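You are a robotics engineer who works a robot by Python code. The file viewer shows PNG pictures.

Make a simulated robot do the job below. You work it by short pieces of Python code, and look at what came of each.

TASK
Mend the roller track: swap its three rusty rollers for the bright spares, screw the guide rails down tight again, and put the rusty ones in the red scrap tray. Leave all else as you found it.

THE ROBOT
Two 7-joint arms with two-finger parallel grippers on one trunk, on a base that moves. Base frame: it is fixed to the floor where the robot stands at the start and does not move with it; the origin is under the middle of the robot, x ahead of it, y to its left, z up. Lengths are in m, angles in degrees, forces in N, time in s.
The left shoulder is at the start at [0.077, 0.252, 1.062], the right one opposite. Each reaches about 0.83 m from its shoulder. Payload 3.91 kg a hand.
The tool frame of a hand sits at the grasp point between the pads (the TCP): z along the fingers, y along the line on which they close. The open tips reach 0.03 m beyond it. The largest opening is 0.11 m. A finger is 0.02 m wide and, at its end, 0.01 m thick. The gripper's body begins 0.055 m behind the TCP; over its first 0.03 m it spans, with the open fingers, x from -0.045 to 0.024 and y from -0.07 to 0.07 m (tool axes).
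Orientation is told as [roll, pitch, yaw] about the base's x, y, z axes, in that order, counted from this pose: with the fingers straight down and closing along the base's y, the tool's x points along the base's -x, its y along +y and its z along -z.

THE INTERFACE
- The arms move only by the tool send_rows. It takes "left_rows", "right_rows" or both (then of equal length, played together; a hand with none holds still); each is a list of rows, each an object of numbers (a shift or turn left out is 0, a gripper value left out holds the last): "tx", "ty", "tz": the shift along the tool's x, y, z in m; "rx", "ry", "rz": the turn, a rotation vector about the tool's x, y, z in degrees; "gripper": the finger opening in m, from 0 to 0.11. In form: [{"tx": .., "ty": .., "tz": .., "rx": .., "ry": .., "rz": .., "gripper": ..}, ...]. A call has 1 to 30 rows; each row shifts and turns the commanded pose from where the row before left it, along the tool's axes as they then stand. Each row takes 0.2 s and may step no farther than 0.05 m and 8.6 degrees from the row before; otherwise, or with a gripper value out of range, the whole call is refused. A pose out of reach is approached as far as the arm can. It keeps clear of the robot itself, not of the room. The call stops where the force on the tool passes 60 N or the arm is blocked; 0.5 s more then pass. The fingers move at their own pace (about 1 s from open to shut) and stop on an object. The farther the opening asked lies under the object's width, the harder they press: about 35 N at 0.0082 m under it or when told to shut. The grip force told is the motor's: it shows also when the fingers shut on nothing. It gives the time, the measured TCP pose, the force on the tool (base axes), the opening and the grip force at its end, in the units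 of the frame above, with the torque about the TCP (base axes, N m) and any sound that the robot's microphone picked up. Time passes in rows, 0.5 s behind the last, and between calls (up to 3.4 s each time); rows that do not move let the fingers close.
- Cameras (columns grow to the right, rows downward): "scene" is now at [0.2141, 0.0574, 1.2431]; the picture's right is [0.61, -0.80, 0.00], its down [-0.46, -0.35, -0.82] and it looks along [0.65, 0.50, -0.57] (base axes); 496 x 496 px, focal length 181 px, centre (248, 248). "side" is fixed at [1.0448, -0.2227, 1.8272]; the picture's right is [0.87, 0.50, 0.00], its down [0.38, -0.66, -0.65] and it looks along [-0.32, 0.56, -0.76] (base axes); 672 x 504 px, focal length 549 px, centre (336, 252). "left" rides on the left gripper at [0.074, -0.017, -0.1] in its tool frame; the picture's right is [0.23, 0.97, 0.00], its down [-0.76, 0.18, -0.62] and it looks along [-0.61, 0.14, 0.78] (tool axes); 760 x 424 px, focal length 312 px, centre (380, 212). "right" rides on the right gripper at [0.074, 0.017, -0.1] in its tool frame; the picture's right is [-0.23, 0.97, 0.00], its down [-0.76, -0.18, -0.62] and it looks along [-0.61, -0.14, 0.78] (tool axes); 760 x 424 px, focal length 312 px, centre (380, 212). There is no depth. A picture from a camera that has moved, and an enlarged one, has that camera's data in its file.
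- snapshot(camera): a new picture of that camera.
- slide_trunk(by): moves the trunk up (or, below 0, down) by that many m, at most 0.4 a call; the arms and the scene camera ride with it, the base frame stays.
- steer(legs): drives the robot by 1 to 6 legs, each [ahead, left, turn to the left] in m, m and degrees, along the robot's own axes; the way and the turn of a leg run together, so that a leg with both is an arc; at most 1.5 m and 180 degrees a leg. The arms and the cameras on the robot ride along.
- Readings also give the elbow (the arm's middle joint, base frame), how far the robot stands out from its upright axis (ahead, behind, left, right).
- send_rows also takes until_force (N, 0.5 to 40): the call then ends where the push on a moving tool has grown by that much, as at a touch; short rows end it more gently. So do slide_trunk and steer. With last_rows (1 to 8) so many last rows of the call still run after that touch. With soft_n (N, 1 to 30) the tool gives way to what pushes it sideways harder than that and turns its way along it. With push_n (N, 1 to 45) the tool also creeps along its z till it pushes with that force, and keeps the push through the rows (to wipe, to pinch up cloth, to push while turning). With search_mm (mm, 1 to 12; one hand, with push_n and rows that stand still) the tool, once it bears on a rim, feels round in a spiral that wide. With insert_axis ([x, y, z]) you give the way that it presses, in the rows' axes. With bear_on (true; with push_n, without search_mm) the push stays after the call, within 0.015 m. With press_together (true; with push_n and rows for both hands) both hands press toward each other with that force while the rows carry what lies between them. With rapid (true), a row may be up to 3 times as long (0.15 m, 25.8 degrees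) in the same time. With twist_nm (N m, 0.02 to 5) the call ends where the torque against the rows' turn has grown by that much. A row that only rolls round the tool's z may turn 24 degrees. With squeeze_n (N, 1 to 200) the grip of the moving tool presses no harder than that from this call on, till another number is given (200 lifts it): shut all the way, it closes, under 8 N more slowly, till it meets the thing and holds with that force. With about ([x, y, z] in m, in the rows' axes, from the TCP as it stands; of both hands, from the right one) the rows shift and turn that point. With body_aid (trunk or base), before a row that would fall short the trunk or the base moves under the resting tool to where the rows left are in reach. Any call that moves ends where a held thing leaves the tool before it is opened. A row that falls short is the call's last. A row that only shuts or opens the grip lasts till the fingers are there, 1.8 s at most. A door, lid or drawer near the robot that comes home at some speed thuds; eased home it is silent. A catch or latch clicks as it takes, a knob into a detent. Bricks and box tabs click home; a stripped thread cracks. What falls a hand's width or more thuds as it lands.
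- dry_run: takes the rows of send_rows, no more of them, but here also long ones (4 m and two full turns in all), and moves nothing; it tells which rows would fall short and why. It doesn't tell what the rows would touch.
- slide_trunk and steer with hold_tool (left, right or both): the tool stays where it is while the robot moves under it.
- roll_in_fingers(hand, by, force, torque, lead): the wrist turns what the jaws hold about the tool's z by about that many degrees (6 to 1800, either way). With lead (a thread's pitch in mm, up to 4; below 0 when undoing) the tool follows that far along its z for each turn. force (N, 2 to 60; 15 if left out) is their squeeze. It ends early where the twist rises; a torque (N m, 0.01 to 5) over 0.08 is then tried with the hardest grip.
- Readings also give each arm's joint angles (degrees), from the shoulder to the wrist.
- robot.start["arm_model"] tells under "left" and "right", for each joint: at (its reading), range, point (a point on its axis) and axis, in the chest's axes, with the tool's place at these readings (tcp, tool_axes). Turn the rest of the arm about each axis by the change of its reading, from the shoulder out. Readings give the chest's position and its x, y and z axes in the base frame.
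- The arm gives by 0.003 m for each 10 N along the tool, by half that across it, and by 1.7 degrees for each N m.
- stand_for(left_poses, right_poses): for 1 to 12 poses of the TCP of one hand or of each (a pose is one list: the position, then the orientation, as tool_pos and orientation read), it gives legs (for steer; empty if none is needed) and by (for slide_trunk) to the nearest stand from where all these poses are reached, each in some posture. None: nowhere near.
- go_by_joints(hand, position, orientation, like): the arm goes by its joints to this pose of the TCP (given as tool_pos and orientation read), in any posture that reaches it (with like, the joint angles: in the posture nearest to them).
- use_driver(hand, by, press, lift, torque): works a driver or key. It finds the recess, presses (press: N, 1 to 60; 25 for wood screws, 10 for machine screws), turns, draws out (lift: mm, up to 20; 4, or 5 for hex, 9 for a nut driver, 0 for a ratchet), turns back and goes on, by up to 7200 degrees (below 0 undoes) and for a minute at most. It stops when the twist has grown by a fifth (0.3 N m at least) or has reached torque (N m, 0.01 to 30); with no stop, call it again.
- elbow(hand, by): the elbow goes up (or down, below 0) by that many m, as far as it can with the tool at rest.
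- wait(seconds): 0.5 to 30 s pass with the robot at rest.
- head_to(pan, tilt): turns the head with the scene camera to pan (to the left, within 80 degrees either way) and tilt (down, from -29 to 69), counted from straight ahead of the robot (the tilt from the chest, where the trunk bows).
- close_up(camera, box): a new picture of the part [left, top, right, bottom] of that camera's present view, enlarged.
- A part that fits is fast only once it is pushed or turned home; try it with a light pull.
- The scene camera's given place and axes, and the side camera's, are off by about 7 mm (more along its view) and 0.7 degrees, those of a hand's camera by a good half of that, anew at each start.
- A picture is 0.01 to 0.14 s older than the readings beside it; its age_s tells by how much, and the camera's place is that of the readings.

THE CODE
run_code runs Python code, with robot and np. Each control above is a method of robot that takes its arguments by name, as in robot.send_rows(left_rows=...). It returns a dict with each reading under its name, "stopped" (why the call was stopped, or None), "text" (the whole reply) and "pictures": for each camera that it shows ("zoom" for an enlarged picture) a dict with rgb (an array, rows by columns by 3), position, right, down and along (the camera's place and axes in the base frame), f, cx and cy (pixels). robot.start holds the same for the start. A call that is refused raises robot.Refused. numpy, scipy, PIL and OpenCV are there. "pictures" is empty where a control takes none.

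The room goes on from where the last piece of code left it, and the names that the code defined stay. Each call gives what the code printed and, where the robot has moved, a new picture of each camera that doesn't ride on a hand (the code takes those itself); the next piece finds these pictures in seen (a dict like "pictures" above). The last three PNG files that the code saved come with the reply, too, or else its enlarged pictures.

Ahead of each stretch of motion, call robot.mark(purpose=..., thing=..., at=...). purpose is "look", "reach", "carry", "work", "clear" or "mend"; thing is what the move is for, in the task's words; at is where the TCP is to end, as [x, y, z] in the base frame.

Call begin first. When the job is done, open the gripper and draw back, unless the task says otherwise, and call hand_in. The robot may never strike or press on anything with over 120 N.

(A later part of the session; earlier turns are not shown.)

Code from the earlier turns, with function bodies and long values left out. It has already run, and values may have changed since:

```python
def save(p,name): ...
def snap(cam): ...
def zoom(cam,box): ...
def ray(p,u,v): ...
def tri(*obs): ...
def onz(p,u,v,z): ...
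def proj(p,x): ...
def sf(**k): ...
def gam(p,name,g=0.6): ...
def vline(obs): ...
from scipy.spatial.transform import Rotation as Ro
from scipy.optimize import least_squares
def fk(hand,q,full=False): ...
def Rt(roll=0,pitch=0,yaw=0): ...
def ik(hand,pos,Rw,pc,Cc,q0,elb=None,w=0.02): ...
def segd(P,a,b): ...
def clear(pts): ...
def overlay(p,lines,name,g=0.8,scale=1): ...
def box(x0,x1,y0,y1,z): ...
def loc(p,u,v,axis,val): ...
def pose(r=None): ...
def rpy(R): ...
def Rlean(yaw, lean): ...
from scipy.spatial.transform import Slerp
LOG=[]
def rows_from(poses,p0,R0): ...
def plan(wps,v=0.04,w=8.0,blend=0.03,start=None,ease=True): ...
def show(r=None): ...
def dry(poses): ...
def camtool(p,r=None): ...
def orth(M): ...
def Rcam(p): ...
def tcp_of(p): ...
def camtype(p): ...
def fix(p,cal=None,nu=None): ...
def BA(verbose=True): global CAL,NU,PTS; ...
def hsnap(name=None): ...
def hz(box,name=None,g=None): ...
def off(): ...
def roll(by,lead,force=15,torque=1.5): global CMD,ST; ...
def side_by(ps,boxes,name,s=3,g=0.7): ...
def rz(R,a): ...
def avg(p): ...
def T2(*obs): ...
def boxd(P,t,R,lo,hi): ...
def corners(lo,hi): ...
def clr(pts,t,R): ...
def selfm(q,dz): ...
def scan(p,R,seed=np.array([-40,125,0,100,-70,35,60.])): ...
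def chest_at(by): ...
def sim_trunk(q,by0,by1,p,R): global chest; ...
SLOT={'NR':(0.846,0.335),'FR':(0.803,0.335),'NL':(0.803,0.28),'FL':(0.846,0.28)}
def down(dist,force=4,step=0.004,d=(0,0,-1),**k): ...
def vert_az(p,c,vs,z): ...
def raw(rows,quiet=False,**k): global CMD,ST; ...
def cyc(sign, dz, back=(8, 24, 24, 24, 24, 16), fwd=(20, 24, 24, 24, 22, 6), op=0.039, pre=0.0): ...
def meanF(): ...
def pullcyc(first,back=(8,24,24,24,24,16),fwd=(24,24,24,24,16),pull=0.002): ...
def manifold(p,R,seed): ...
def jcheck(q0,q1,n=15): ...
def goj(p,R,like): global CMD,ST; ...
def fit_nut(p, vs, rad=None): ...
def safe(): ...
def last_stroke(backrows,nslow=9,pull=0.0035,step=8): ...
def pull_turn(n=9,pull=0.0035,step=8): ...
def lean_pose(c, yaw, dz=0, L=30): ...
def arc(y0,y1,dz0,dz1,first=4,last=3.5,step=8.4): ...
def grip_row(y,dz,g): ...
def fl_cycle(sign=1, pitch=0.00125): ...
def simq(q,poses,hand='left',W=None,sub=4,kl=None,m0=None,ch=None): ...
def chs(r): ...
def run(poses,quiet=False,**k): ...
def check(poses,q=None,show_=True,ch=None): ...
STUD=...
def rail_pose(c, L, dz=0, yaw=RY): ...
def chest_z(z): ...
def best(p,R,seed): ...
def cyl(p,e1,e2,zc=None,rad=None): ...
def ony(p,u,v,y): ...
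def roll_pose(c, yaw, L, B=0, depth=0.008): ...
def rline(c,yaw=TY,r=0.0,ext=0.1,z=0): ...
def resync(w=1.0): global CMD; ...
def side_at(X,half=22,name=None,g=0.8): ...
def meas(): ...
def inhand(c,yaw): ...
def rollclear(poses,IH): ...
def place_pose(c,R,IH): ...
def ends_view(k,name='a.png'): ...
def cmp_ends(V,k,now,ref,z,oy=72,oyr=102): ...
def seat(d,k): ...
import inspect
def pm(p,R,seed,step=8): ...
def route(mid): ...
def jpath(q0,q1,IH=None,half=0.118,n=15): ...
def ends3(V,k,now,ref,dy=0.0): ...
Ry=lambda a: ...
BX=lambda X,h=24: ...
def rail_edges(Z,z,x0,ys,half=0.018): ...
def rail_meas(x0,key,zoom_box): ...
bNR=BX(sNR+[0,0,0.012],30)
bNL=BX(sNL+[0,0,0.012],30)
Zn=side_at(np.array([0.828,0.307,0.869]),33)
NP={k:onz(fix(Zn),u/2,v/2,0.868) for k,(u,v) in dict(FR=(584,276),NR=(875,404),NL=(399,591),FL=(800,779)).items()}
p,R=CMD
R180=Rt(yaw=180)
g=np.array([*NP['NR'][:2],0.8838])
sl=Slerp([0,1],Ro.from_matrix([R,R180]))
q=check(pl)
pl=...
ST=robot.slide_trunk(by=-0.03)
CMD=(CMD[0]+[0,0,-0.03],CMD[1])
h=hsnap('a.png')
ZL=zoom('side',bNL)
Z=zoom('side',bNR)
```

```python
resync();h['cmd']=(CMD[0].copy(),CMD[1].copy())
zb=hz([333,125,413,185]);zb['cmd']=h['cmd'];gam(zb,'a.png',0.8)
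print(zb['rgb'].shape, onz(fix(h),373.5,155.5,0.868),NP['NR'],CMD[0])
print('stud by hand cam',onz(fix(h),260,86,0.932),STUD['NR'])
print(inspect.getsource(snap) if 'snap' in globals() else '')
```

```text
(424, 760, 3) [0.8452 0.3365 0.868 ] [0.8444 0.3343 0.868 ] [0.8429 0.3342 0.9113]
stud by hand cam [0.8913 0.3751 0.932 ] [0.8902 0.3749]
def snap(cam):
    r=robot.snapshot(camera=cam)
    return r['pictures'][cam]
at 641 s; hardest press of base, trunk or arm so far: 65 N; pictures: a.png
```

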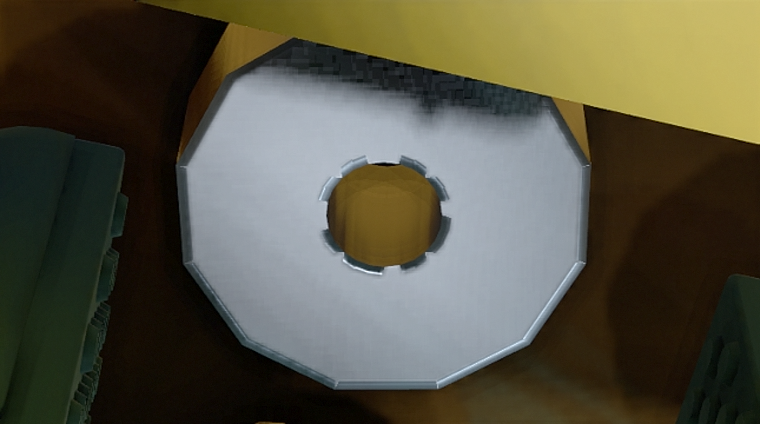

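```python
def nutfit(p,vs,z):
    q=fix(p);P=np.array([onz(q,*v,z) for v in vs])
    s=least_squares(lambda x:np.hypot(P[:,0]-x[0],P[:,1]-x[1])-x[2],[*P[:,:2].mean(0),0.016])
    a=np.arctan2(P[:,1]-s.x[1],P[:,0]-s.x[0]);va=np.degrees(np.angle(np.exp(12j*a).mean()))/12
    return np.array([s.x[0],s.x[1],z]),s.x[2],va
vs=[(178,165),(183,263),(243,345),(333,389),(438,388),(529,344),(586,263),(590,163),(226,77)]
C,r,va=nutfit(zb,vs,0.868);print(C,r,va)
# closing axis azimuth = yaw+90; flats' normals lie at va+15+30k
yaw=180+((va+15+15)%30-15);print(yaw)
g=np.array([C[0]-0.0003,C[1]-0.0007,0.8842]);Rg=Rt(yaw=yaw)
pl=plan([(g,Rg,None)],v=0.011);check(pl)
run(pl);print(safe())
h=hsnap('a.png');off()
```

```text
[0.8452 0.3364 0.868 ] 0.015637738797468034 -2.164410988809099
192.8355890111909
n 5 clear [0.121 0.167 0.245 0.254] at [4 0 0 0] ens [0.118, 0.113, 0.104] err 0.0 q [-19. 143. -29. 120. -30.  10.  62.] elb [0.783 0.384 1.373] margin J2 3
t 641.9 tcp [0.8446, 0.3354, 0.8815] [0.0, -0.2, -166.9] F [0.1, -0.1, 0.3] M [-0.02, 0.02, 0.0] w 0.0403 gf 0.2
  q [-19.4, 143.4, -28.9, 119.8, -29.8, 9.6, 61.8] elb [0.7858, 0.3843, 1.3706] chest [0.2783, 0.3687, 1.1978] stopped: None
   ["left joints allow a turn about the tool's z of: [270.0, -140.0]", 'hardest press of base, trunk or arm so far: 65 N']
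[0.1217 0.1732 0.2446 0.2556]
off mm [-0.3 -0.3 -2.7] [-0.2 -0.8 -0.8] rot [-0.07  0.08  0.31]
at 642 s; hardest press of base, trunk or arm so far: 65 N; pictures: scene, side, a.png
```

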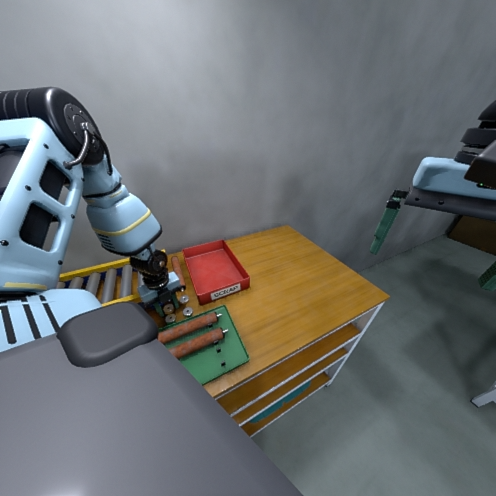

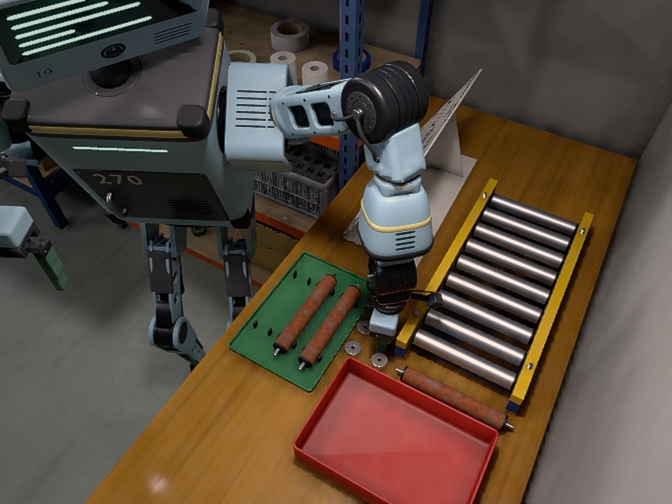

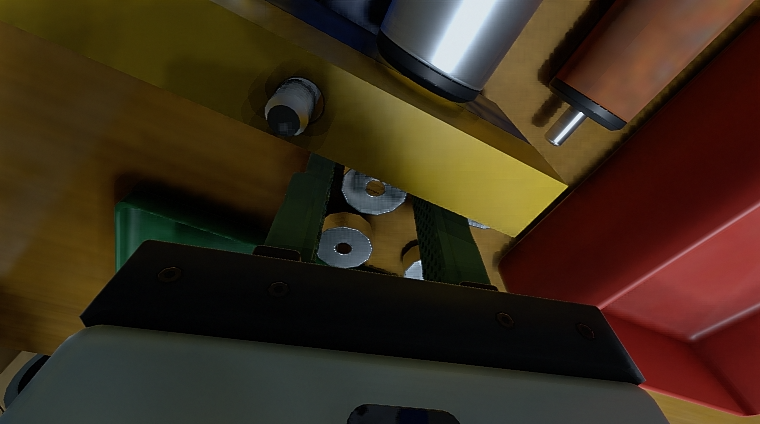

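```python
run([(g,Rg,0.0)])
resync(0.7)
p,R=CMD
sN=np.array([0.8907,0.375])
hv=np.array([*sN,0.975]);Rh=Rt(yaw=255)
sl=Slerp([0,1],Ro.from_matrix([R,Rh]))
robot.mark(purpose='carry',thing='thumb nut for the near right stud',at=[sN[0],sN[1],0.9605])
pl=plan([(p+[0,0,0.055],R,None),(p+[0.012,0.012,0.105],sl(0.35).as_matrix(),None),(hv+[0,0,0.008],sl(0.92).as_matrix(),None),(hv,Rh,None)],v=0.03,blend=0.02)
check(pl)
for P,R_,gg in pl: print(P.round(3),round(rpy(R_)[2]))
run(pl);print(safe())
h=hsnap('a.png');off()
Z=zoom('side',bNR);gam(Z,'b.png',0.8)
```

```text
t 642.5 tcp [0.8447, 0.3352, 0.8816] [0.0, -0.2, -166.9] F [-0.2, 0.5, 0.3] M [0.03, -0.01, 0.0] w 0.0296 gf 34.7
  q [-19.4, 143.4, -28.9, 119.8, -29.8, 9.6, 61.8] elb [0.7858, 0.3843, 1.3706] chest [0.2783, 0.3687, 1.1978] stopped: None
   ["left joints allow a turn about the tool's z of: [270.0, -140.0]", 'hardest press of base, trunk or arm so far: 65 N']
n 12 clear [0.122 0.114 0.244 0.242] at [11 11  6 10] ens [0.11, 0.088, 0.122] err 0.0 q [  1. 145. -42. 117. -22.  26. 107.] elb [0.749 0.452 1.428] margin J2 2
[0.845 0.335 0.896] -167
[0.845 0.335 0.919] -167
[0.847 0.337 0.944] -164
[0.85  0.341 0.961] -157
[0.855 0.345 0.977] -150
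[0.862 0.351 0.984] -142
[0.867 0.356 0.986] -135
[0.874 0.361 0.985] -127
[0.881 0.367 0.984] -120
[0.888 0.373 0.983] -112
[0.891 0.375 0.979] -107
[0.891 0.375 0.975] -105
t 645.3 tcp [0.8926, 0.3751, 0.975] [-0.2, 0.0, -105.3] F [-0.8, -0.3, -1.5] M [-0.02, 0.0, 0.01] w 0.0296 gf 35.1
  q [7.3, 138.9, -40.7, 116.2, -39.9, 31.2, 122.0] elb [0.7592, 0.4922, 1.4162] chest [0.2784, 0.3687, 1.1975] stopped: None
   ["left joints allow a turn about the tool's z of: [320.0, -70.0]", 'hardest press of base, trunk or arm so far: 65 N']
[0.1138 0.1165 0.2405 0.2398]
off mm [1.9 0.1 0. ] [ 1.5 -0.1  0.3] rot [ 0.14  0.15 -0.24]
at 645 s; hardest press of base, trunk or arm so far: 65 N; pictures: scene, side, a.png, b.png
```

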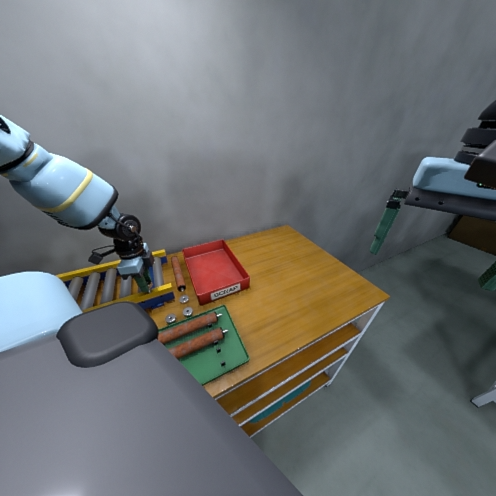

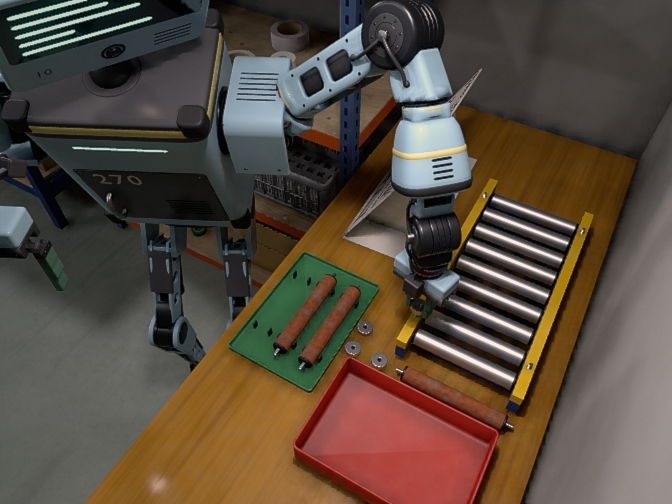

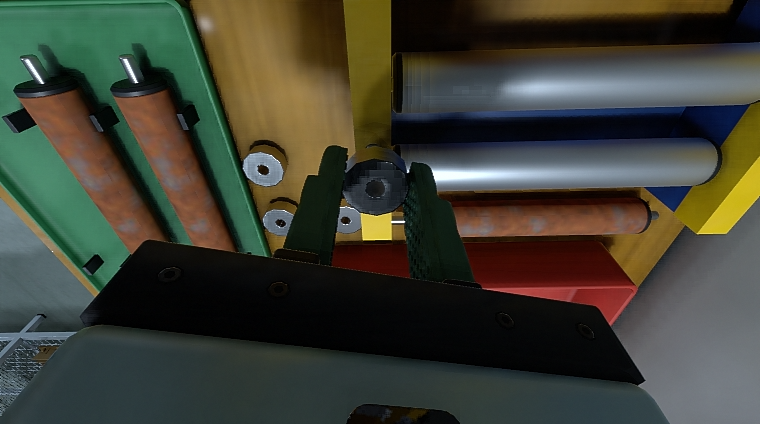

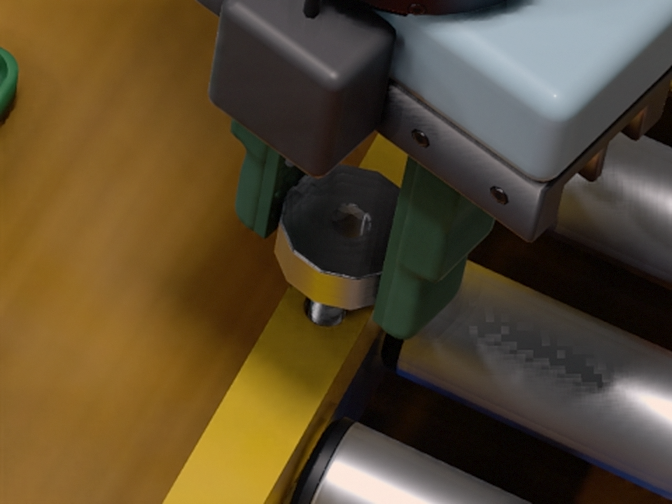

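```python
resync();h['cmd']=(CMD[0].copy(),CMD[1].copy())
zb=hz([326,135,426,225]);zb['cmd']=h['cmd'];gam(zb,'a.png',0.5)
Zs=side_at(np.array([*sN,0.958]),15,'b.png',0.55)
print(onz(fix(Z),351,220,0.9605),CMD[0])
```

```text
[0.8925 0.3733 0.9605] [0.8924 0.375  0.9752]
at 645 s; hardest press of base, trunk or arm so far: 65 N; pictures: a.png, b.png
```

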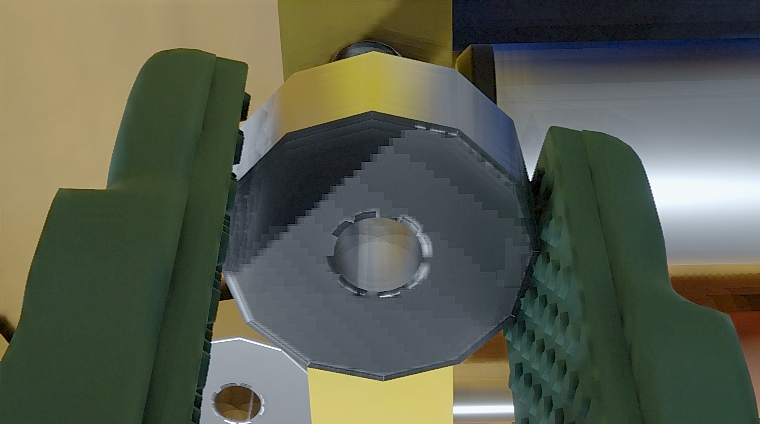

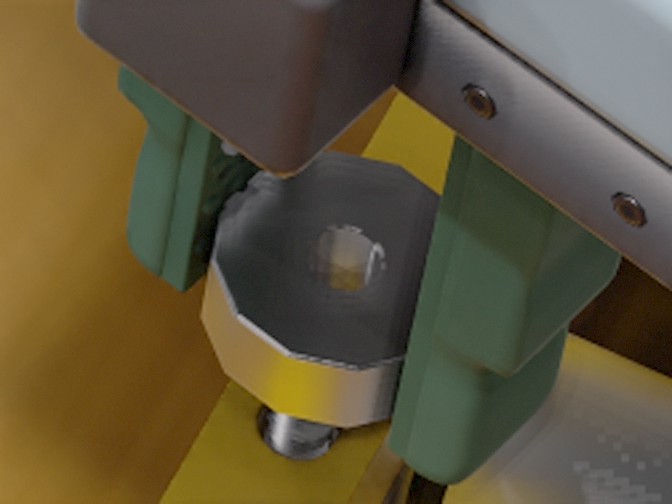

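```python
def tri2(obs):
    A=np.zeros((3,3));b=np.zeros(3)
    for p_,u,v in obs:
        o,d=ray(fix(p_),u,v);d=d/np.linalg.norm(d);M=np.eye(3)-np.outer(d,d);A+=M;b+=M@o
    X=np.linalg.solve(A,b);return X,[np.round(proj(fix(p_),X)-[u,v],1) for p_,u,v in obs]
X,e=tri2([(zb,379,253),(Zs,348,258)]);print(X,e)
vs=[(373,112),(459,131),(521,181),(539,251),(514,315),(458,363),(384,380),(310,366),(248,322),(222,262),(237,180),(286,134)]
for z in (0.9605,0.959,0.9575): print(nutfit(zb,vs,z), onz(fix(Zs),348,258,z))
print(CMD[1].T@(X-CMD[0]))
```

```text
[0.8923 0.3746 0.9585] [array([ 0.8, -0.1]), array([-0.6, -0.3])]
(array([0.8923, 0.3758, 0.9605]), np.float64(0.015494637318125136), np.float64(-1.0875625913277902)) [0.8927 0.3732 0.9605]
(array([0.8922, 0.3748, 0.959 ]), np.float64(0.015690519534160285), np.float64(-1.0875625913163638)) [0.8925 0.3742 0.959 ]
(array([0.8921, 0.3738, 0.9575]), np.float64(0.015886401750195484), np.float64(-1.087562591303272)) [0.8922 0.3753 0.9575]
[-0.0005  0.      0.0167]
at 645 s; hardest press of base, trunk or arm so far: 65 N; pictures: none, as the robot has not moved
```

```python
p,R=CMD;p=p+[-0.0019,0.0004,0]
ps=[(p+[0,0,-z],R,None) for z in [0.002,0.005,0.008,0.010,0.012,0.014,0.016,0.018]]
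run(ps,until_force=4)
h=hsnap();off()
zb=hz([326,135,426,225]);gam(zb,'a.png',0.5)
Zs=side_at(np.array([*sN,0.945]),15,'b.png',0.55)
```

```text
t 647.6 tcp [0.89, 0.3744, 0.96] [-0.2, 0.0, -105.4] F [2.7, 3.1, -0.2] M [-0.03, 0.01, -0.03] w 0.029 gf 34.6
  q [4.7, 138.0, -40.3, 116.4, -40.5, 28.6, 122.6] elb [0.7644, 0.4867, 1.408] chest [0.2784, 0.369, 1.1976] stopped: stopped in row 8 (left hand): the force on the tool changed by as much as was asked; the commanded pose now lies on the row's line, as far along as the tool got
   ["left joints allow a turn about the tool's z of: [320.0, -70.0]", 'hardest press of base, trunk or arm so far: 65 N', "stopped in row 8 (left hand): the force on the tool changed by as much as was asked; the commanded pose now lies on the row's line, as far along as the tool got"]
off mm [0. 0. 0.] [0.  1.1 1.1] rot [0.06 0.04 0.11]
at 648 s; hardest press of base, trunk or arm so far: 65 N; pictures: scene, side, a.png, b.png
```

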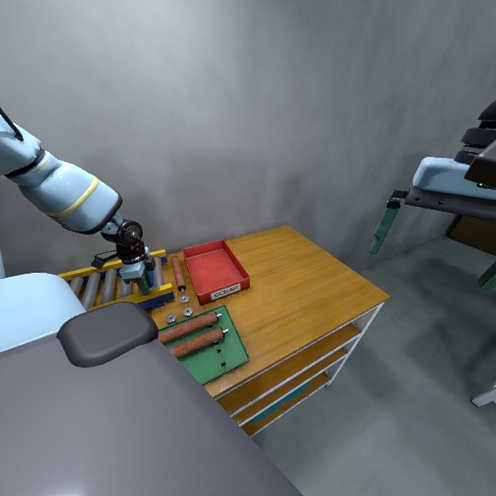

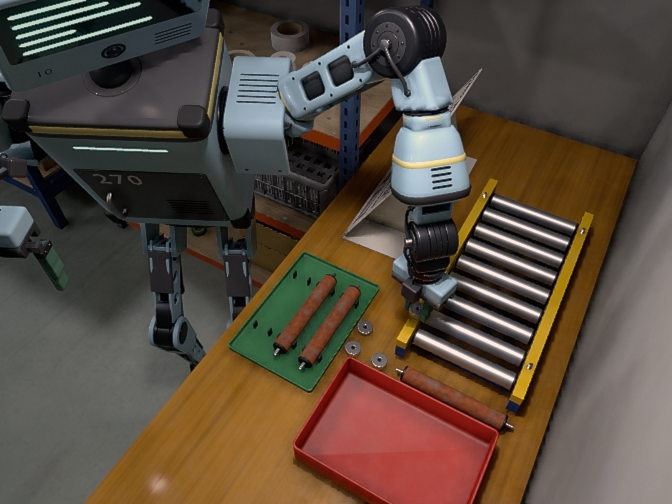

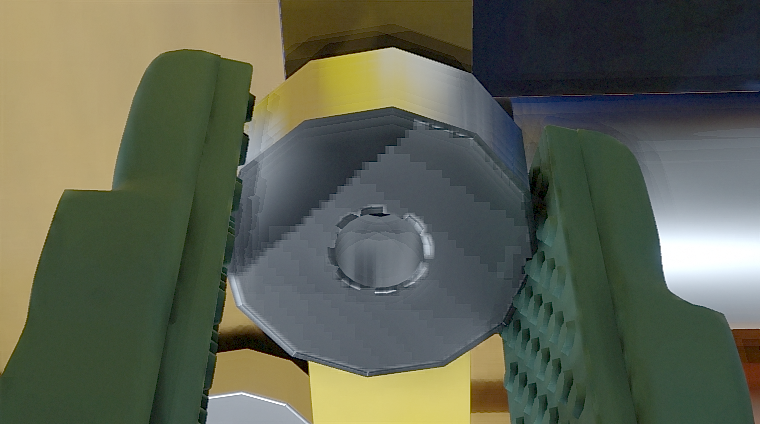

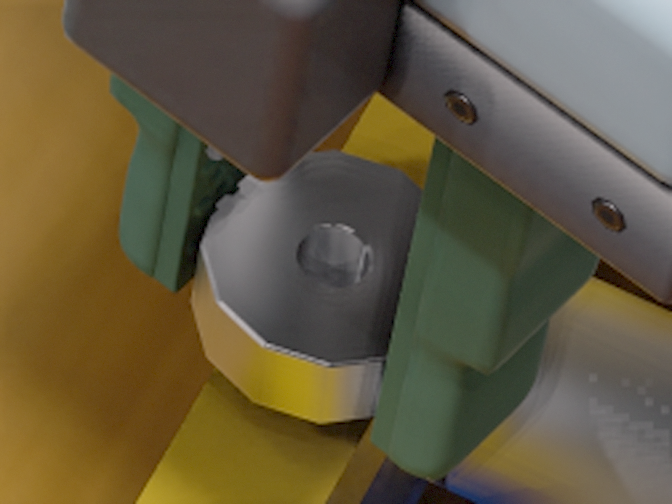

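```python
p,R=CMD
F290=(10,20)+(24,)*10+(14,6)
ps=[(p,rz(R,-a),None) for a in np.cumsum(F290)]
check(ps);print(robot.dry_run(left_rows=[dict(rz=a) for a in F290])['text'])
robot.mark(purpose='work',thing='thumb nut on the near right stud',at=[float(p[0]),float(p[1]),0.956])
d=R.T@np.array([0.0004,0.0005,0])
raw([dict(tx=float(d[0]),ty=float(d[1]))]+[dict(rz=a) for a in F290],push_n=4,twist_nm=0.25)
print(safe())
h=hsnap();off()
zb=hz([326,135,426,225]);gam(zb,'a.png',0.5)
Zs=side_at(np.array([*sN,0.945]),15,'b.png',0.55)
```

```text
n 14 clear [0.052 0.116 0.197 0.202] at [13 13 13  4] ens [0.051, 0.049, 0.048] err 0.0 q [  43.  114.  -49.  116.  -79.   58. -143.] elb [0.784 0.62  1.305] margin J2 10
every row is in reach
t 651.8 tcp [0.8898, 0.3761, 0.9585] [-0.1, 0.0, -35.3] F [0.4, 0.3, 2.4] M [0.01, 0.03, 0.01] w 0.029 gf 34.9
  q [42.4, 114.5, -49.2, 116.5, -78.6, 57.9, -142.5] elb [0.7854, 0.6188, 1.3074] chest [0.2782, 0.3686, 1.1976] stopped: None
   ["left joints allow a turn about the tool's z of: [30.0, -360.0]", 'hardest press of base, trunk or arm so far: 65 N']
[0.0525 0.1145 0.1976 0.2468]
off mm [-0.6  1.2 -1.5] [-1.   1.3 -0.3] rot [-0.15  0.07  0.  ]
at 652 s; hardest press of base, trunk or arm so far: 65 N; pictures: scene, side, a.png, b.png
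```

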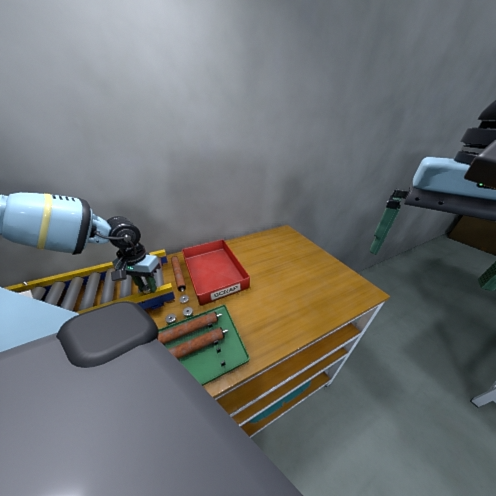

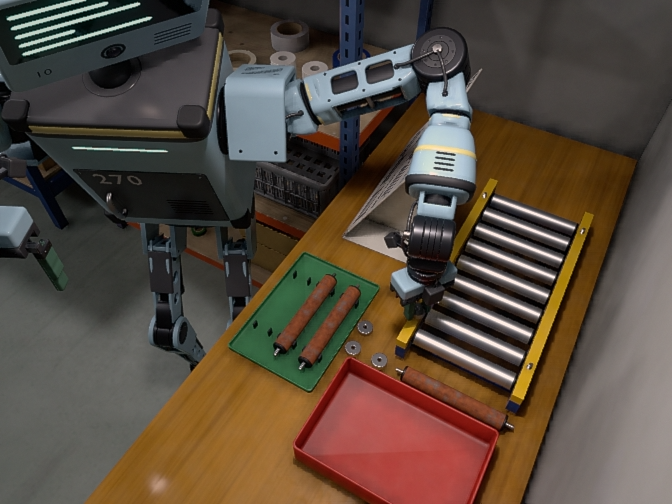

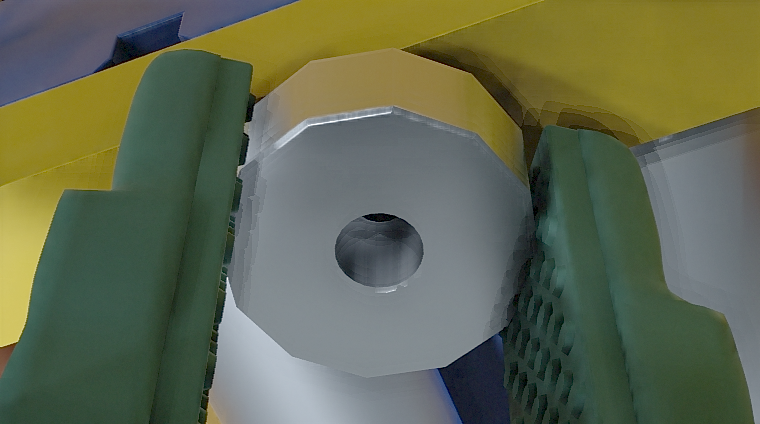

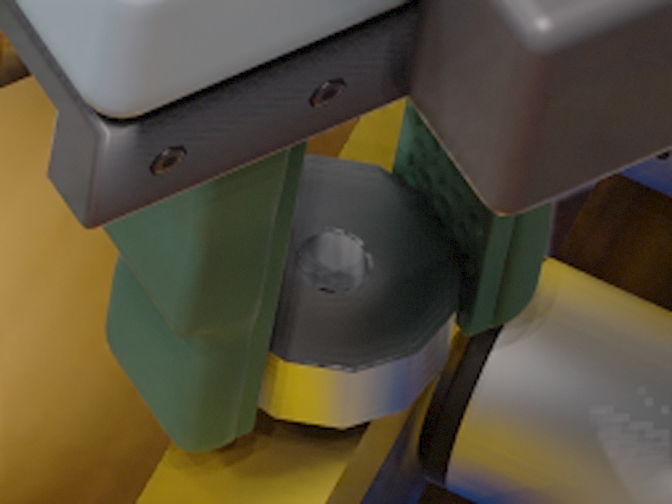

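```python
resync()
B300=(8,)+(24,)*11+(20,8);F300=(12,)+(24,)*11+(18,6)
def stroke(back,fwd,dz=0.001,twist=0.2,op=0.039,quiet=False):
    r=raw([dict(gripper=op),dict(rz=-back[0],tz=dz)]+[dict(rz=-a) for a in back[1:]],quiet=True)
    if r['stopped']: show(r);return r
    c0=safe()[0];q0=np.round(r['left_joint angles'])
    r=raw([dict(gripper=0.0)]+[dict(rz=a) for a in fwd],twist_nm=twist,quiet=True)
    print(r['clock'],r['left_tool_pos'],r['left_orientation'],'F',r['left_ft_force'],'Mz',r['left_moment'][2],'w',r['left_width'],q0,np.round(r['left_joint angles']),round(c0,3),safe().round(3),r['stopped'])
    return r
for i in range(3):
    r=stroke(B300,F300)
    if r['stopped'] or safe()[0]<0.04: break
h=hsnap();off()
zb=hz([326,135,426,225]);gam(zb,'a.png',0.5)
Zs=side_at(np.array([*sN,0.945]),15,'b.png',0.55)
```

```text
659.6 [0.8905, 0.3748, 0.9557] [0.1, -0.2, -35.3] F [3.2, -3.3, -0.3] Mz 0.04 w 0.0307 [  3. 139. -41. 116. -36.  27. 129.] [  42.  114.  -49.  117.  -79.   57. -142.] 0.107 [0.052 0.116 0.199 0.246] None
667.7 [0.8912, 0.3737, 0.9545] [-0.1, 0.1, -35.4] F [1.0, -1.7, 0.7] Mz 0.03 w 0.0305 [  3. 138. -40. 116. -38.  27. 131.] [  42.  114.  -49.  116.  -79.   58. -142.] 0.105 [0.049 0.118 0.198 0.246] None
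675.6 [0.8915, 0.3753, 0.9529] [-0.1, 0.0, -35.2] F [-1.4, 0.2, 0.0] Mz -0.01 w 0.029 [  5. 137. -40. 116. -43.  28. 135.] [  42.  114.  -50.  116.  -80.   58. -142.] 0.101 [0.049 0.116 0.197 0.246] None
off mm [ 1.9 -0.8 -3.2] [ 2.2 -0.5 -2.9] rot [0.08 0.09 0.13]
at 676 s; hardest press of base, trunk or arm so far: 65 N; pictures: scene, side, a.png, b.png
```

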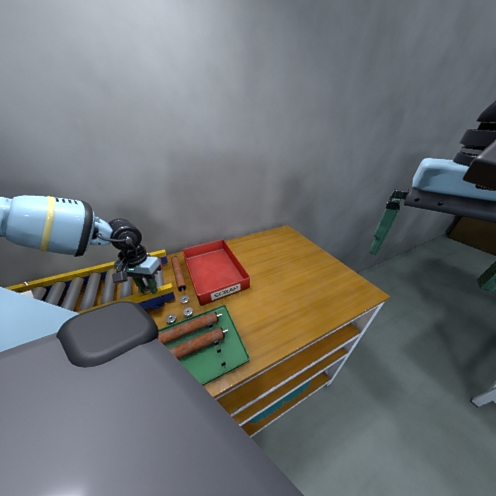

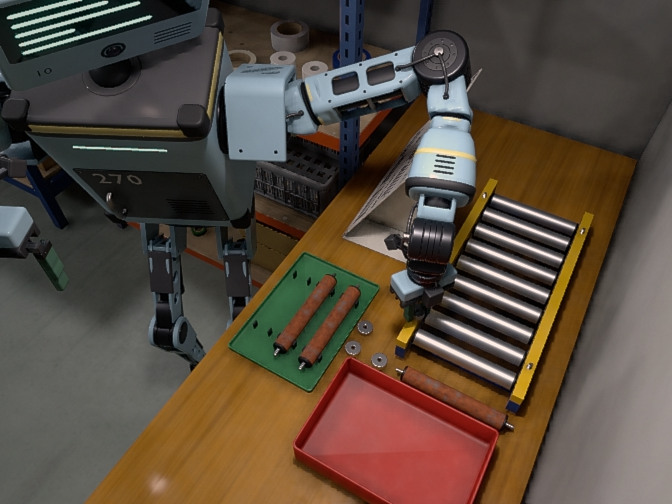

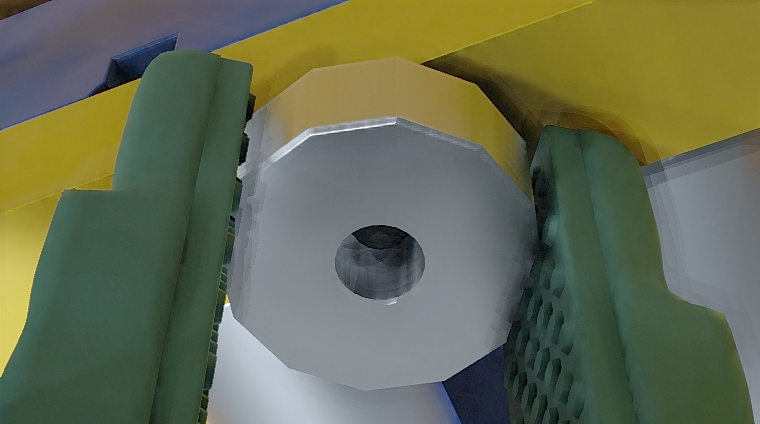

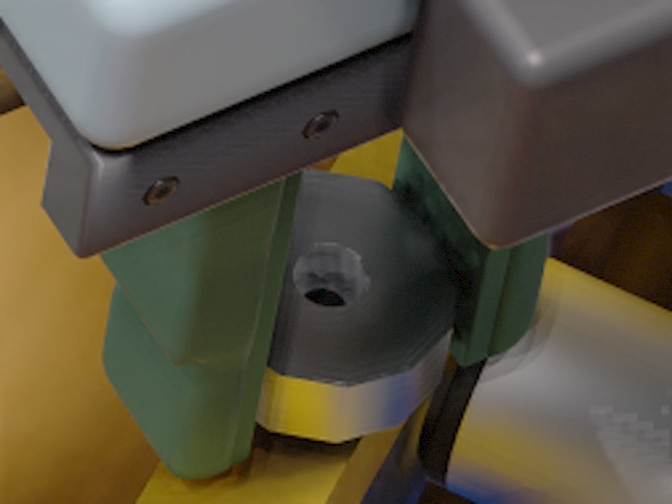

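```python
r=stroke(B300,F300,dz=-0.0012,twist=0.2)
show()
h=hsnap();off()
zb=hz([326,135,426,225]);gam(zb,'a.png',0.5)
Zs=side_at(np.array([*sN,0.945]),15,'b.png',0.55)
```

```text
683.0 [0.8914, 0.3759, 0.9556] [0.0, 0.2, -22.4] F [0.0, 0.3, -0.1] Mz 0.0 w 0.0295 [  6. 136. -40. 116. -45.  29. 136.] [  42.  114.  -49.  116.  -79.   58. -129.] 0.101 [0.05  0.133 0.198 0.246] stopped in row 15 (left hand): the torque grew by the amount asked; the commanded pose is now the measured one
t 683.0 tcp [0.8914, 0.3759, 0.9556] [0.0, 0.2, -22.4] F [0.0, 0.3, -0.1] M [-0.03, 0.02, 0.0] w 0.0295 gf 35.3
  q [42.0, 113.7, -49.2, 116.2, -79.2, 58.0, -129.1] elb [0.7889, 0.6185, 1.3018] chest [0.2788, 0.3702, 1.1984] stopped: stopped in row 15 (left hand): the torque grew by the amount asked; the commanded pose is now the measured one
   ["left joints allow a turn about the tool's z of: [40.0, -350.0]", 'hardest press of base, trunk or arm so far: 65 N', 'stopped in row 15 (left hand): the torque grew by the amount asked; the commanded pose is now the measured one']
off mm [0. 0. 0.] [-0.7  0.2 -0.6] rot [0.07 0.11 0.11]
at 683 s; hardest press of base, trunk or arm so far: 65 N; pictures: scene, side, a.png, b.png
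```

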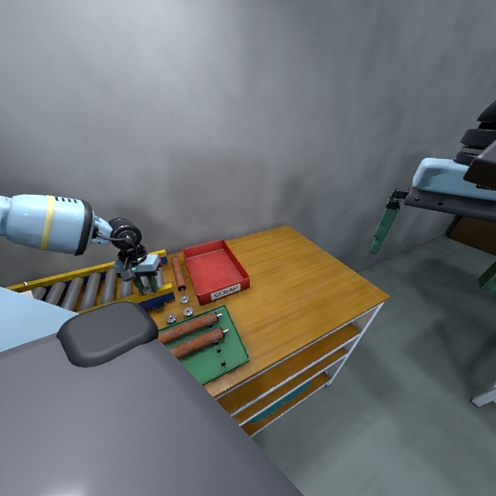

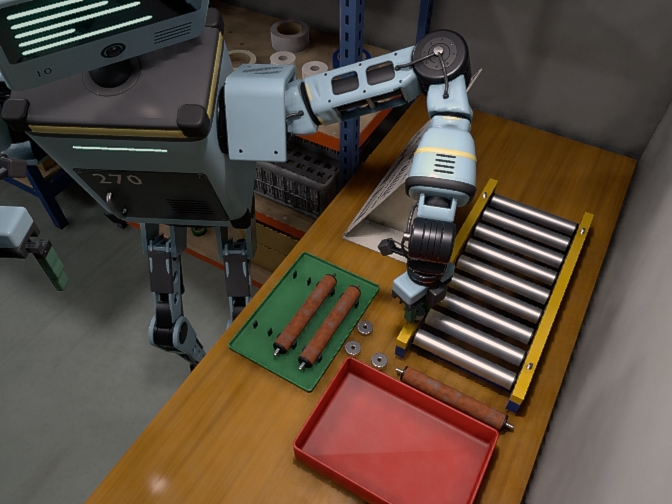

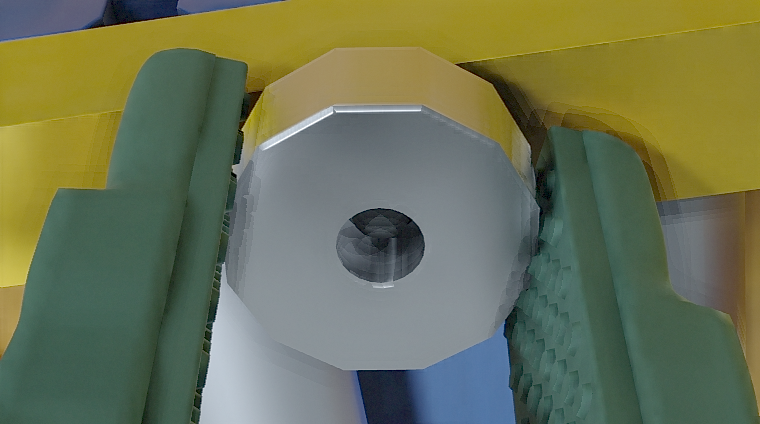

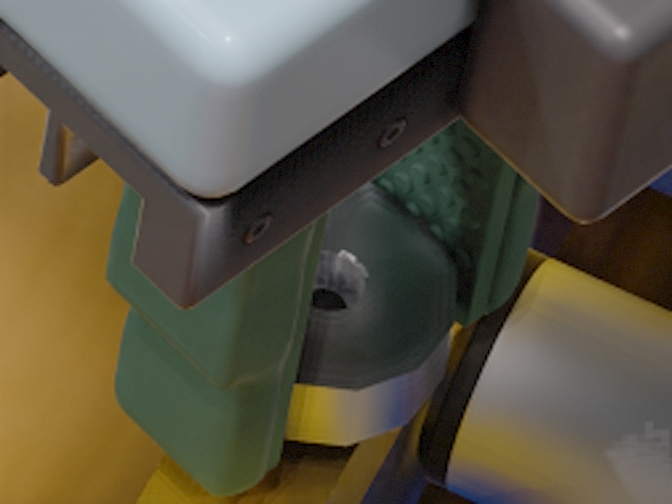

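```python
vs=[(333,105),(422,105),(499,142),(539,208),(533,281),(494,337),(424,370),(345,369),(273,337),(227,280),(226,210),(259,146)]
print(nutfit(zb,vs,0.9393))
r=raw([dict(rz=3)]*8+[dict()]*2,twist_nm=0.7)
print(r.get('left_mean force'))
h=hsnap();off()
zb=hz([326,135,426,225]);gam(zb,'a.png',0.5)
```

```text
(array([0.8908, 0.3762, 0.9393]), np.float64(0.0158257874032649), np.float64(5.693393247463987))
t 685.1 tcp [0.8914, 0.3759, 0.9556] [0.1, 0.2, -45.7] F [-1.3, -3.7, 0.3] M [-0.01, -0.03, 0.31] w 0.0295 gf 34.3
  q [43.3, 113.3, -49.9, 116.2, -79.7, 58.7, -152.5] elb [0.7884, 0.619, 1.3002] chest [0.2787, 0.3699, 1.1983] stopped: None
   ["left joints allow a turn about the tool's z of: [20.0, -360.0]", 'hardest press of base, trunk or arm so far: 65 N']
[-1.29, -2.65, 0.06]
off mm [0. 0. 0.] [-1.9 -0.4 -0.6] rot [0.08 0.07 0.63]
at 685 s; hardest press of base, trunk or arm so far: 65 N; pictures: scene, side, a.png
```

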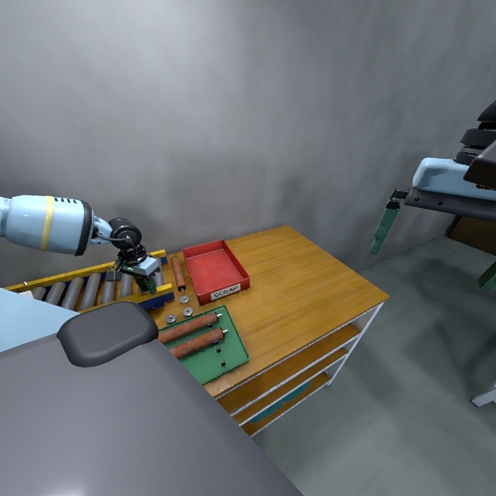

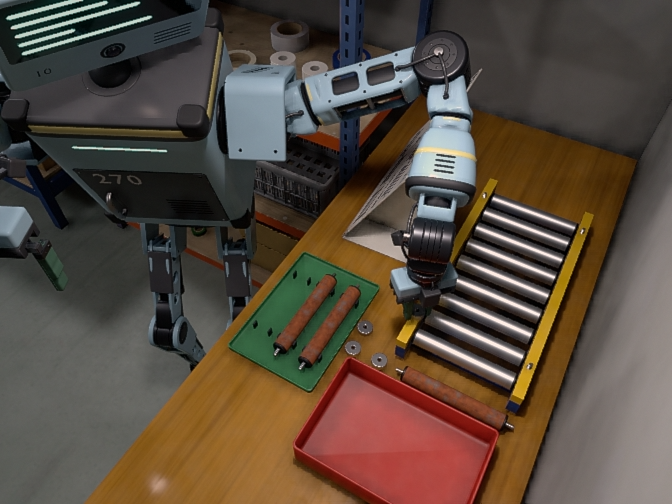

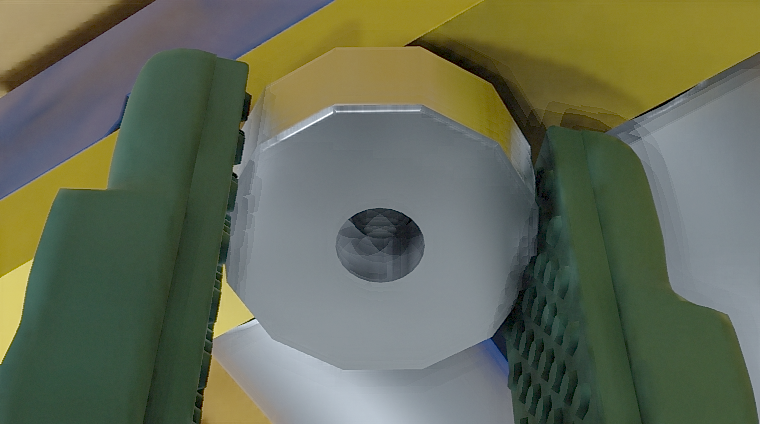

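```python
for r_ in LOG:
    if r_['clock']<210: print(r_['clock'],r_['left_tool_pos'],r_['left_orientation'][2],r_['left_width'],r_['left_ft_force'],r_['left_moment'][2],(r_['stopped'] or '')[:90])
print(ST['text'])
```

```text
19.0 [0.8815, 0.3714, 1.1204] 90.2 0.0607 [0.3, 0.5, 0.1] -0.02 
20.3 [0.8884, 0.3842, 1.0002] 90.1 0.0607 [-0.6, -0.5, 0.6] 0.02 
21.7 [0.8912, 0.374, 0.9562] 90.1 0.0446 [0.3, 0.0, 0.2] 0.02 
22.5 [0.8906, 0.3743, 0.9539] 90.2 0.0402 [-0.7, -0.5, -0.6] -0.02 
203.3 [0.8912, 0.3758, 0.9591] -130.1 0.0306 [0.6, -0.4, 0.2] 0.01 
204.4 [0.891, 0.3757, 0.9595] -130.2 0.0305 [0.5, -1.6, -0.1] 0.0 stopped in row 3 (left hand): the force on the tool changed by as much as was asked; the c
205.8 [0.891, 0.3762, 0.9595] -92.5 0.0311 [-0.1, 0.0, 0.1] -0.25 
206.6 [0.8911, 0.3762, 0.9595] -104.0 0.0311 [1.2, 1.9, -0.4] 0.04 
208.0 [0.8898, 0.3748, 0.9608] -90.2 0.0311 [0.2, 0.7, -0.4] 0.0 
209.4 [0.8904, 0.3751, 0.9825] -90.2 0.0311 [0.6, 0.1, -0.4] -0.05 
clock: 685.1
left_tool_pos: [0.8914, 0.3759, 0.9556]
left_orientation: [0.1, 0.2, -45.7]
left_ft_force: [-1.3, -3.7, 0.3]
left_mean force: [-1.29, -2.65, 0.06]
left_moment: [-0.01, -0.03, 0.31]
left_width: 0.0295
left_finger_force: 34.3
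left_joint angles: [43.3, 113.3, -49.9, 116.2, -79.7, 58.7, -152.5]
left_elbow: [0.7884, 0.619, 1.3002]
right_tool_pos: [0.4382, -0.0387, 1.2462]
right_orientation: [0.1, -0.1, -64.4]
right_ft_force: [-0.1, -0.4, 0.0]
right_mean force: [-0.23, -0.06, 0.04]
right_moment: [-0.02, 0.02, -0.01]
right_width: 0.1101
right_finger_force: 0.1
right_joint angles: [127.7, 11.2, -69.8, 79.2, -76.7, 115.4, -106.0]
right_elbow: [0.1618, -0.0545, 1.2986]
left joints allow a turn about the tool's z of: [20.0, -360.0]
trunk travel left (down, up): [-0.449, 0.065]
robot x, y, heading: [0.2652, 0.4001, -64.3]
stands out: [0.512, 0.28, 0.637, 0.364]
chest position: [0.2787, 0.3699, 1.1983]
chest axes: [[0.4042, -0.8432, -0.3545], [0.9018, 0.4322, 0.0002], [0.153, -0.3198, 0.935]]
head pan, tilt: [37.3, 34.9]
hardest press of base, trunk or arm so far: 65 N
stops so far: 2
at 685 s; hardest press of base, trunk or arm so far: 65 N; pictures: none, as the robot has not moved
```

```python
r=raw([dict(rz=2.5)]*5+[dict()]*2,twist_nm=0.5)
h=hsnap();off()
zb=hz([326,135,426,225]);gam(zb,'a.png',0.5)
```

```text
t 687.1 tcp [0.8913, 0.3758, 0.9556] [-0.1, 0.2, -58.3] F [-0.3, 0.7, 1.8] M [0.0, 0.03, 0.14] w 0.0295 gf 35.2
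  q [43.9, 113.0, -50.2, 116.2, -80.0, 59.1, -164.8] elb [0.786, 0.6234, 1.2978] chest [0.2787, 0.3703, 1.1984] stopped: None
   ["left joints allow a turn about the tool's z of: [0.0, -360.0]", 'hardest press of base, trunk or arm so far: 65 N']
off mm [-0.1 -0.1  0. ] [-2.1 -0.9  0.1] rot [0.18 0.01 0.56]
at 687 s; hardest press of base, trunk or arm so far: 65 N; pictures: scene, side, a.png
```

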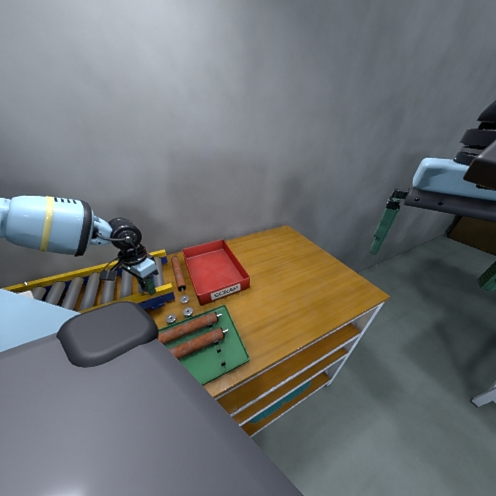

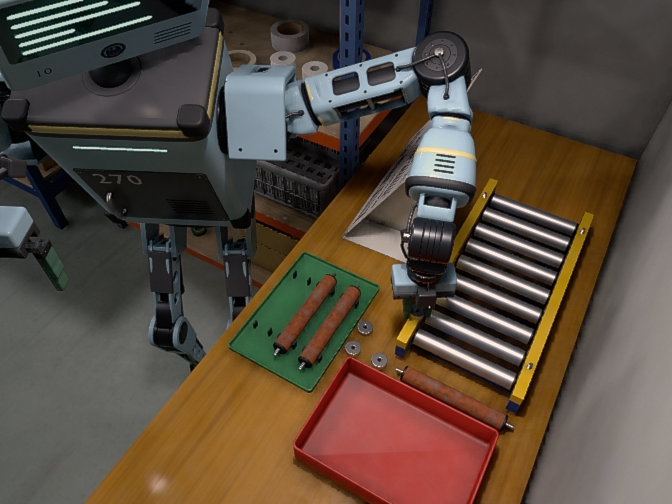

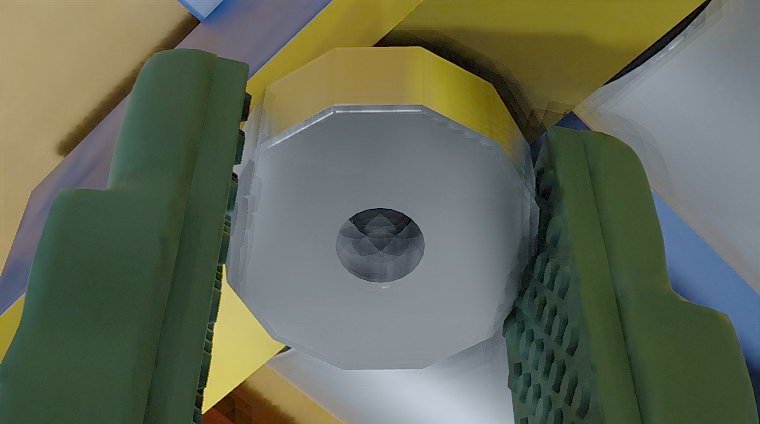

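```python
raw([dict(gripper=0.039),dict(rz=-10),dict(rz=-24),dict(rz=-24),dict(rz=-22),dict(rz=-10)],quiet=True)
r=raw([dict(gripper=0.0)]+[dict(rz=5)]*15+[dict()],twist_nm=0.5)
h=hsnap();off()
zb=hz([326,135,426,225]);gam(zb,'a.png',0.5)
Zs=side_at(np.array([*sN,0.945]),15,'b.png',0.55)
```

```text
t 691.5 tcp [0.8921, 0.3749, 0.9534] [0.1, 0.2, 14.2] F [0.1, -0.2, 0.3] M [-0.02, 0.01, 0.11] w 0.0295 gf 35.7
  q [39.5, 114.6, -48.0, 116.1, -78.1, 56.5, -93.1] elb [0.7859, 0.6111, 1.3112] chest [0.2791, 0.3697, 1.1986] stopped: stopped in row 6 (left hand): the torque grew by the amount asked; the commanded pose is now the measured one
   ["left joints allow a turn about the tool's z of: [80.0, -320.0]", 'hardest press of base, trunk or arm so far: 65 N', 'stopped in row 6 (left hand): the torque grew by the amount asked; the commanded pose is now the measured one']
off mm [0. 0. 0.] [-1.7  0.6  1.4] rot [0.   0.14 0.03]
at 692 s; hardest press of base, trunk or arm so far: 65 N; pictures: scene, side, a.png, b.png
```

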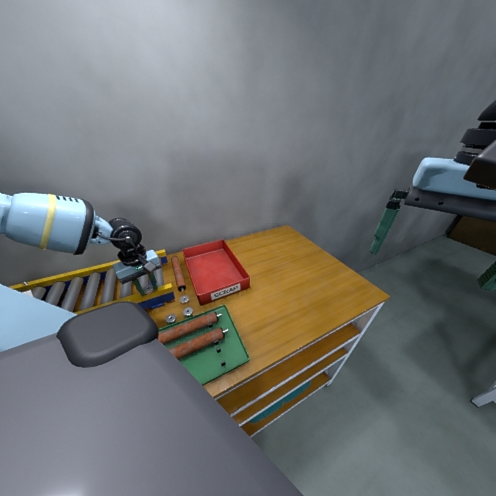

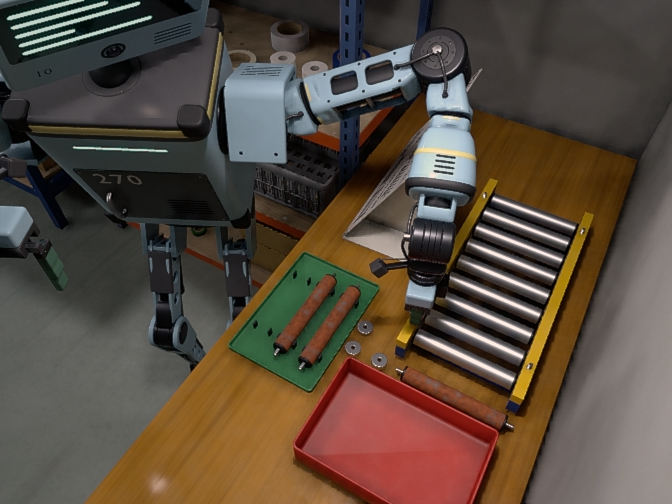

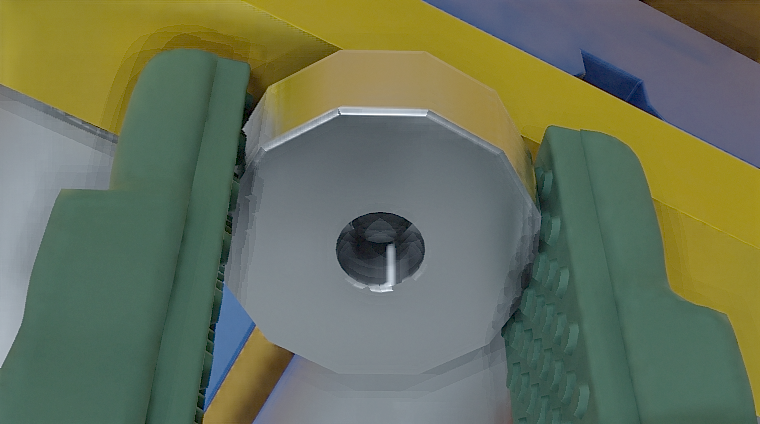

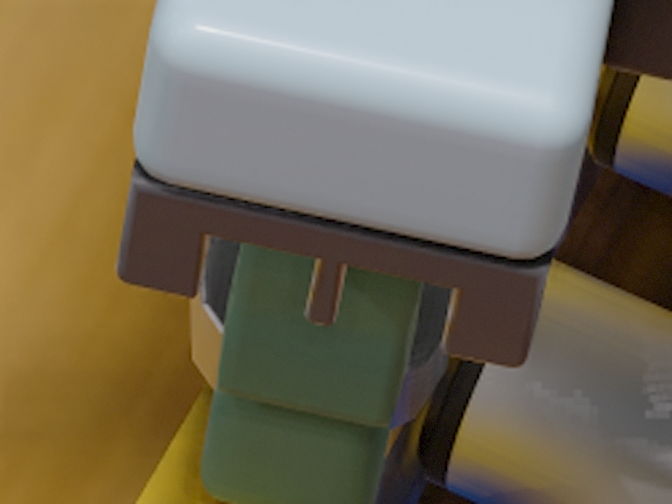

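```python
vs=[(341,107),(431,110),(505,150),(541,218),(531,290),(490,344),(418,375),(340,373),(270,339),(226,280),(227,210),(263,147)]
print(nutfit(zb,vs,0.9393))
r=raw([dict(rz=4)]*9+[dict()],twist_nm=0.6)
h=hsnap();off()
zb=hz([326,135,426,225]);gam(zb,'a.png',0.5)
```

```text
(array([0.8905, 0.3744, 0.9393]), np.float64(0.015613827920720493), np.float64(10.101764864936388))
t 694.9 tcp [0.8925, 0.3747, 0.9533] [0.1, 0.3, -21.2] F [0.9, -1.1, -0.3] M [-0.04, 0.03, 0.5] w 0.0303 gf 34.6
  q [41.7, 113.7, -49.0, 116.0, -79.0, 57.8, -128.2] elb [0.7878, 0.619, 1.3031] chest [0.2791, 0.3696, 1.1986] stopped: None
   ["left joints allow a turn about the tool's z of: [40.0, -350.0]", 'hardest press of base, trunk or arm so far: 65 N']
off mm [ 0.4 -0.2 -0.1] [-0.9  0.1  1.7] rot [0.2  0.15 0.62]
at 695 s; hardest press of base, trunk or arm so far: 65 N; pictures: scene, side, a.png
```

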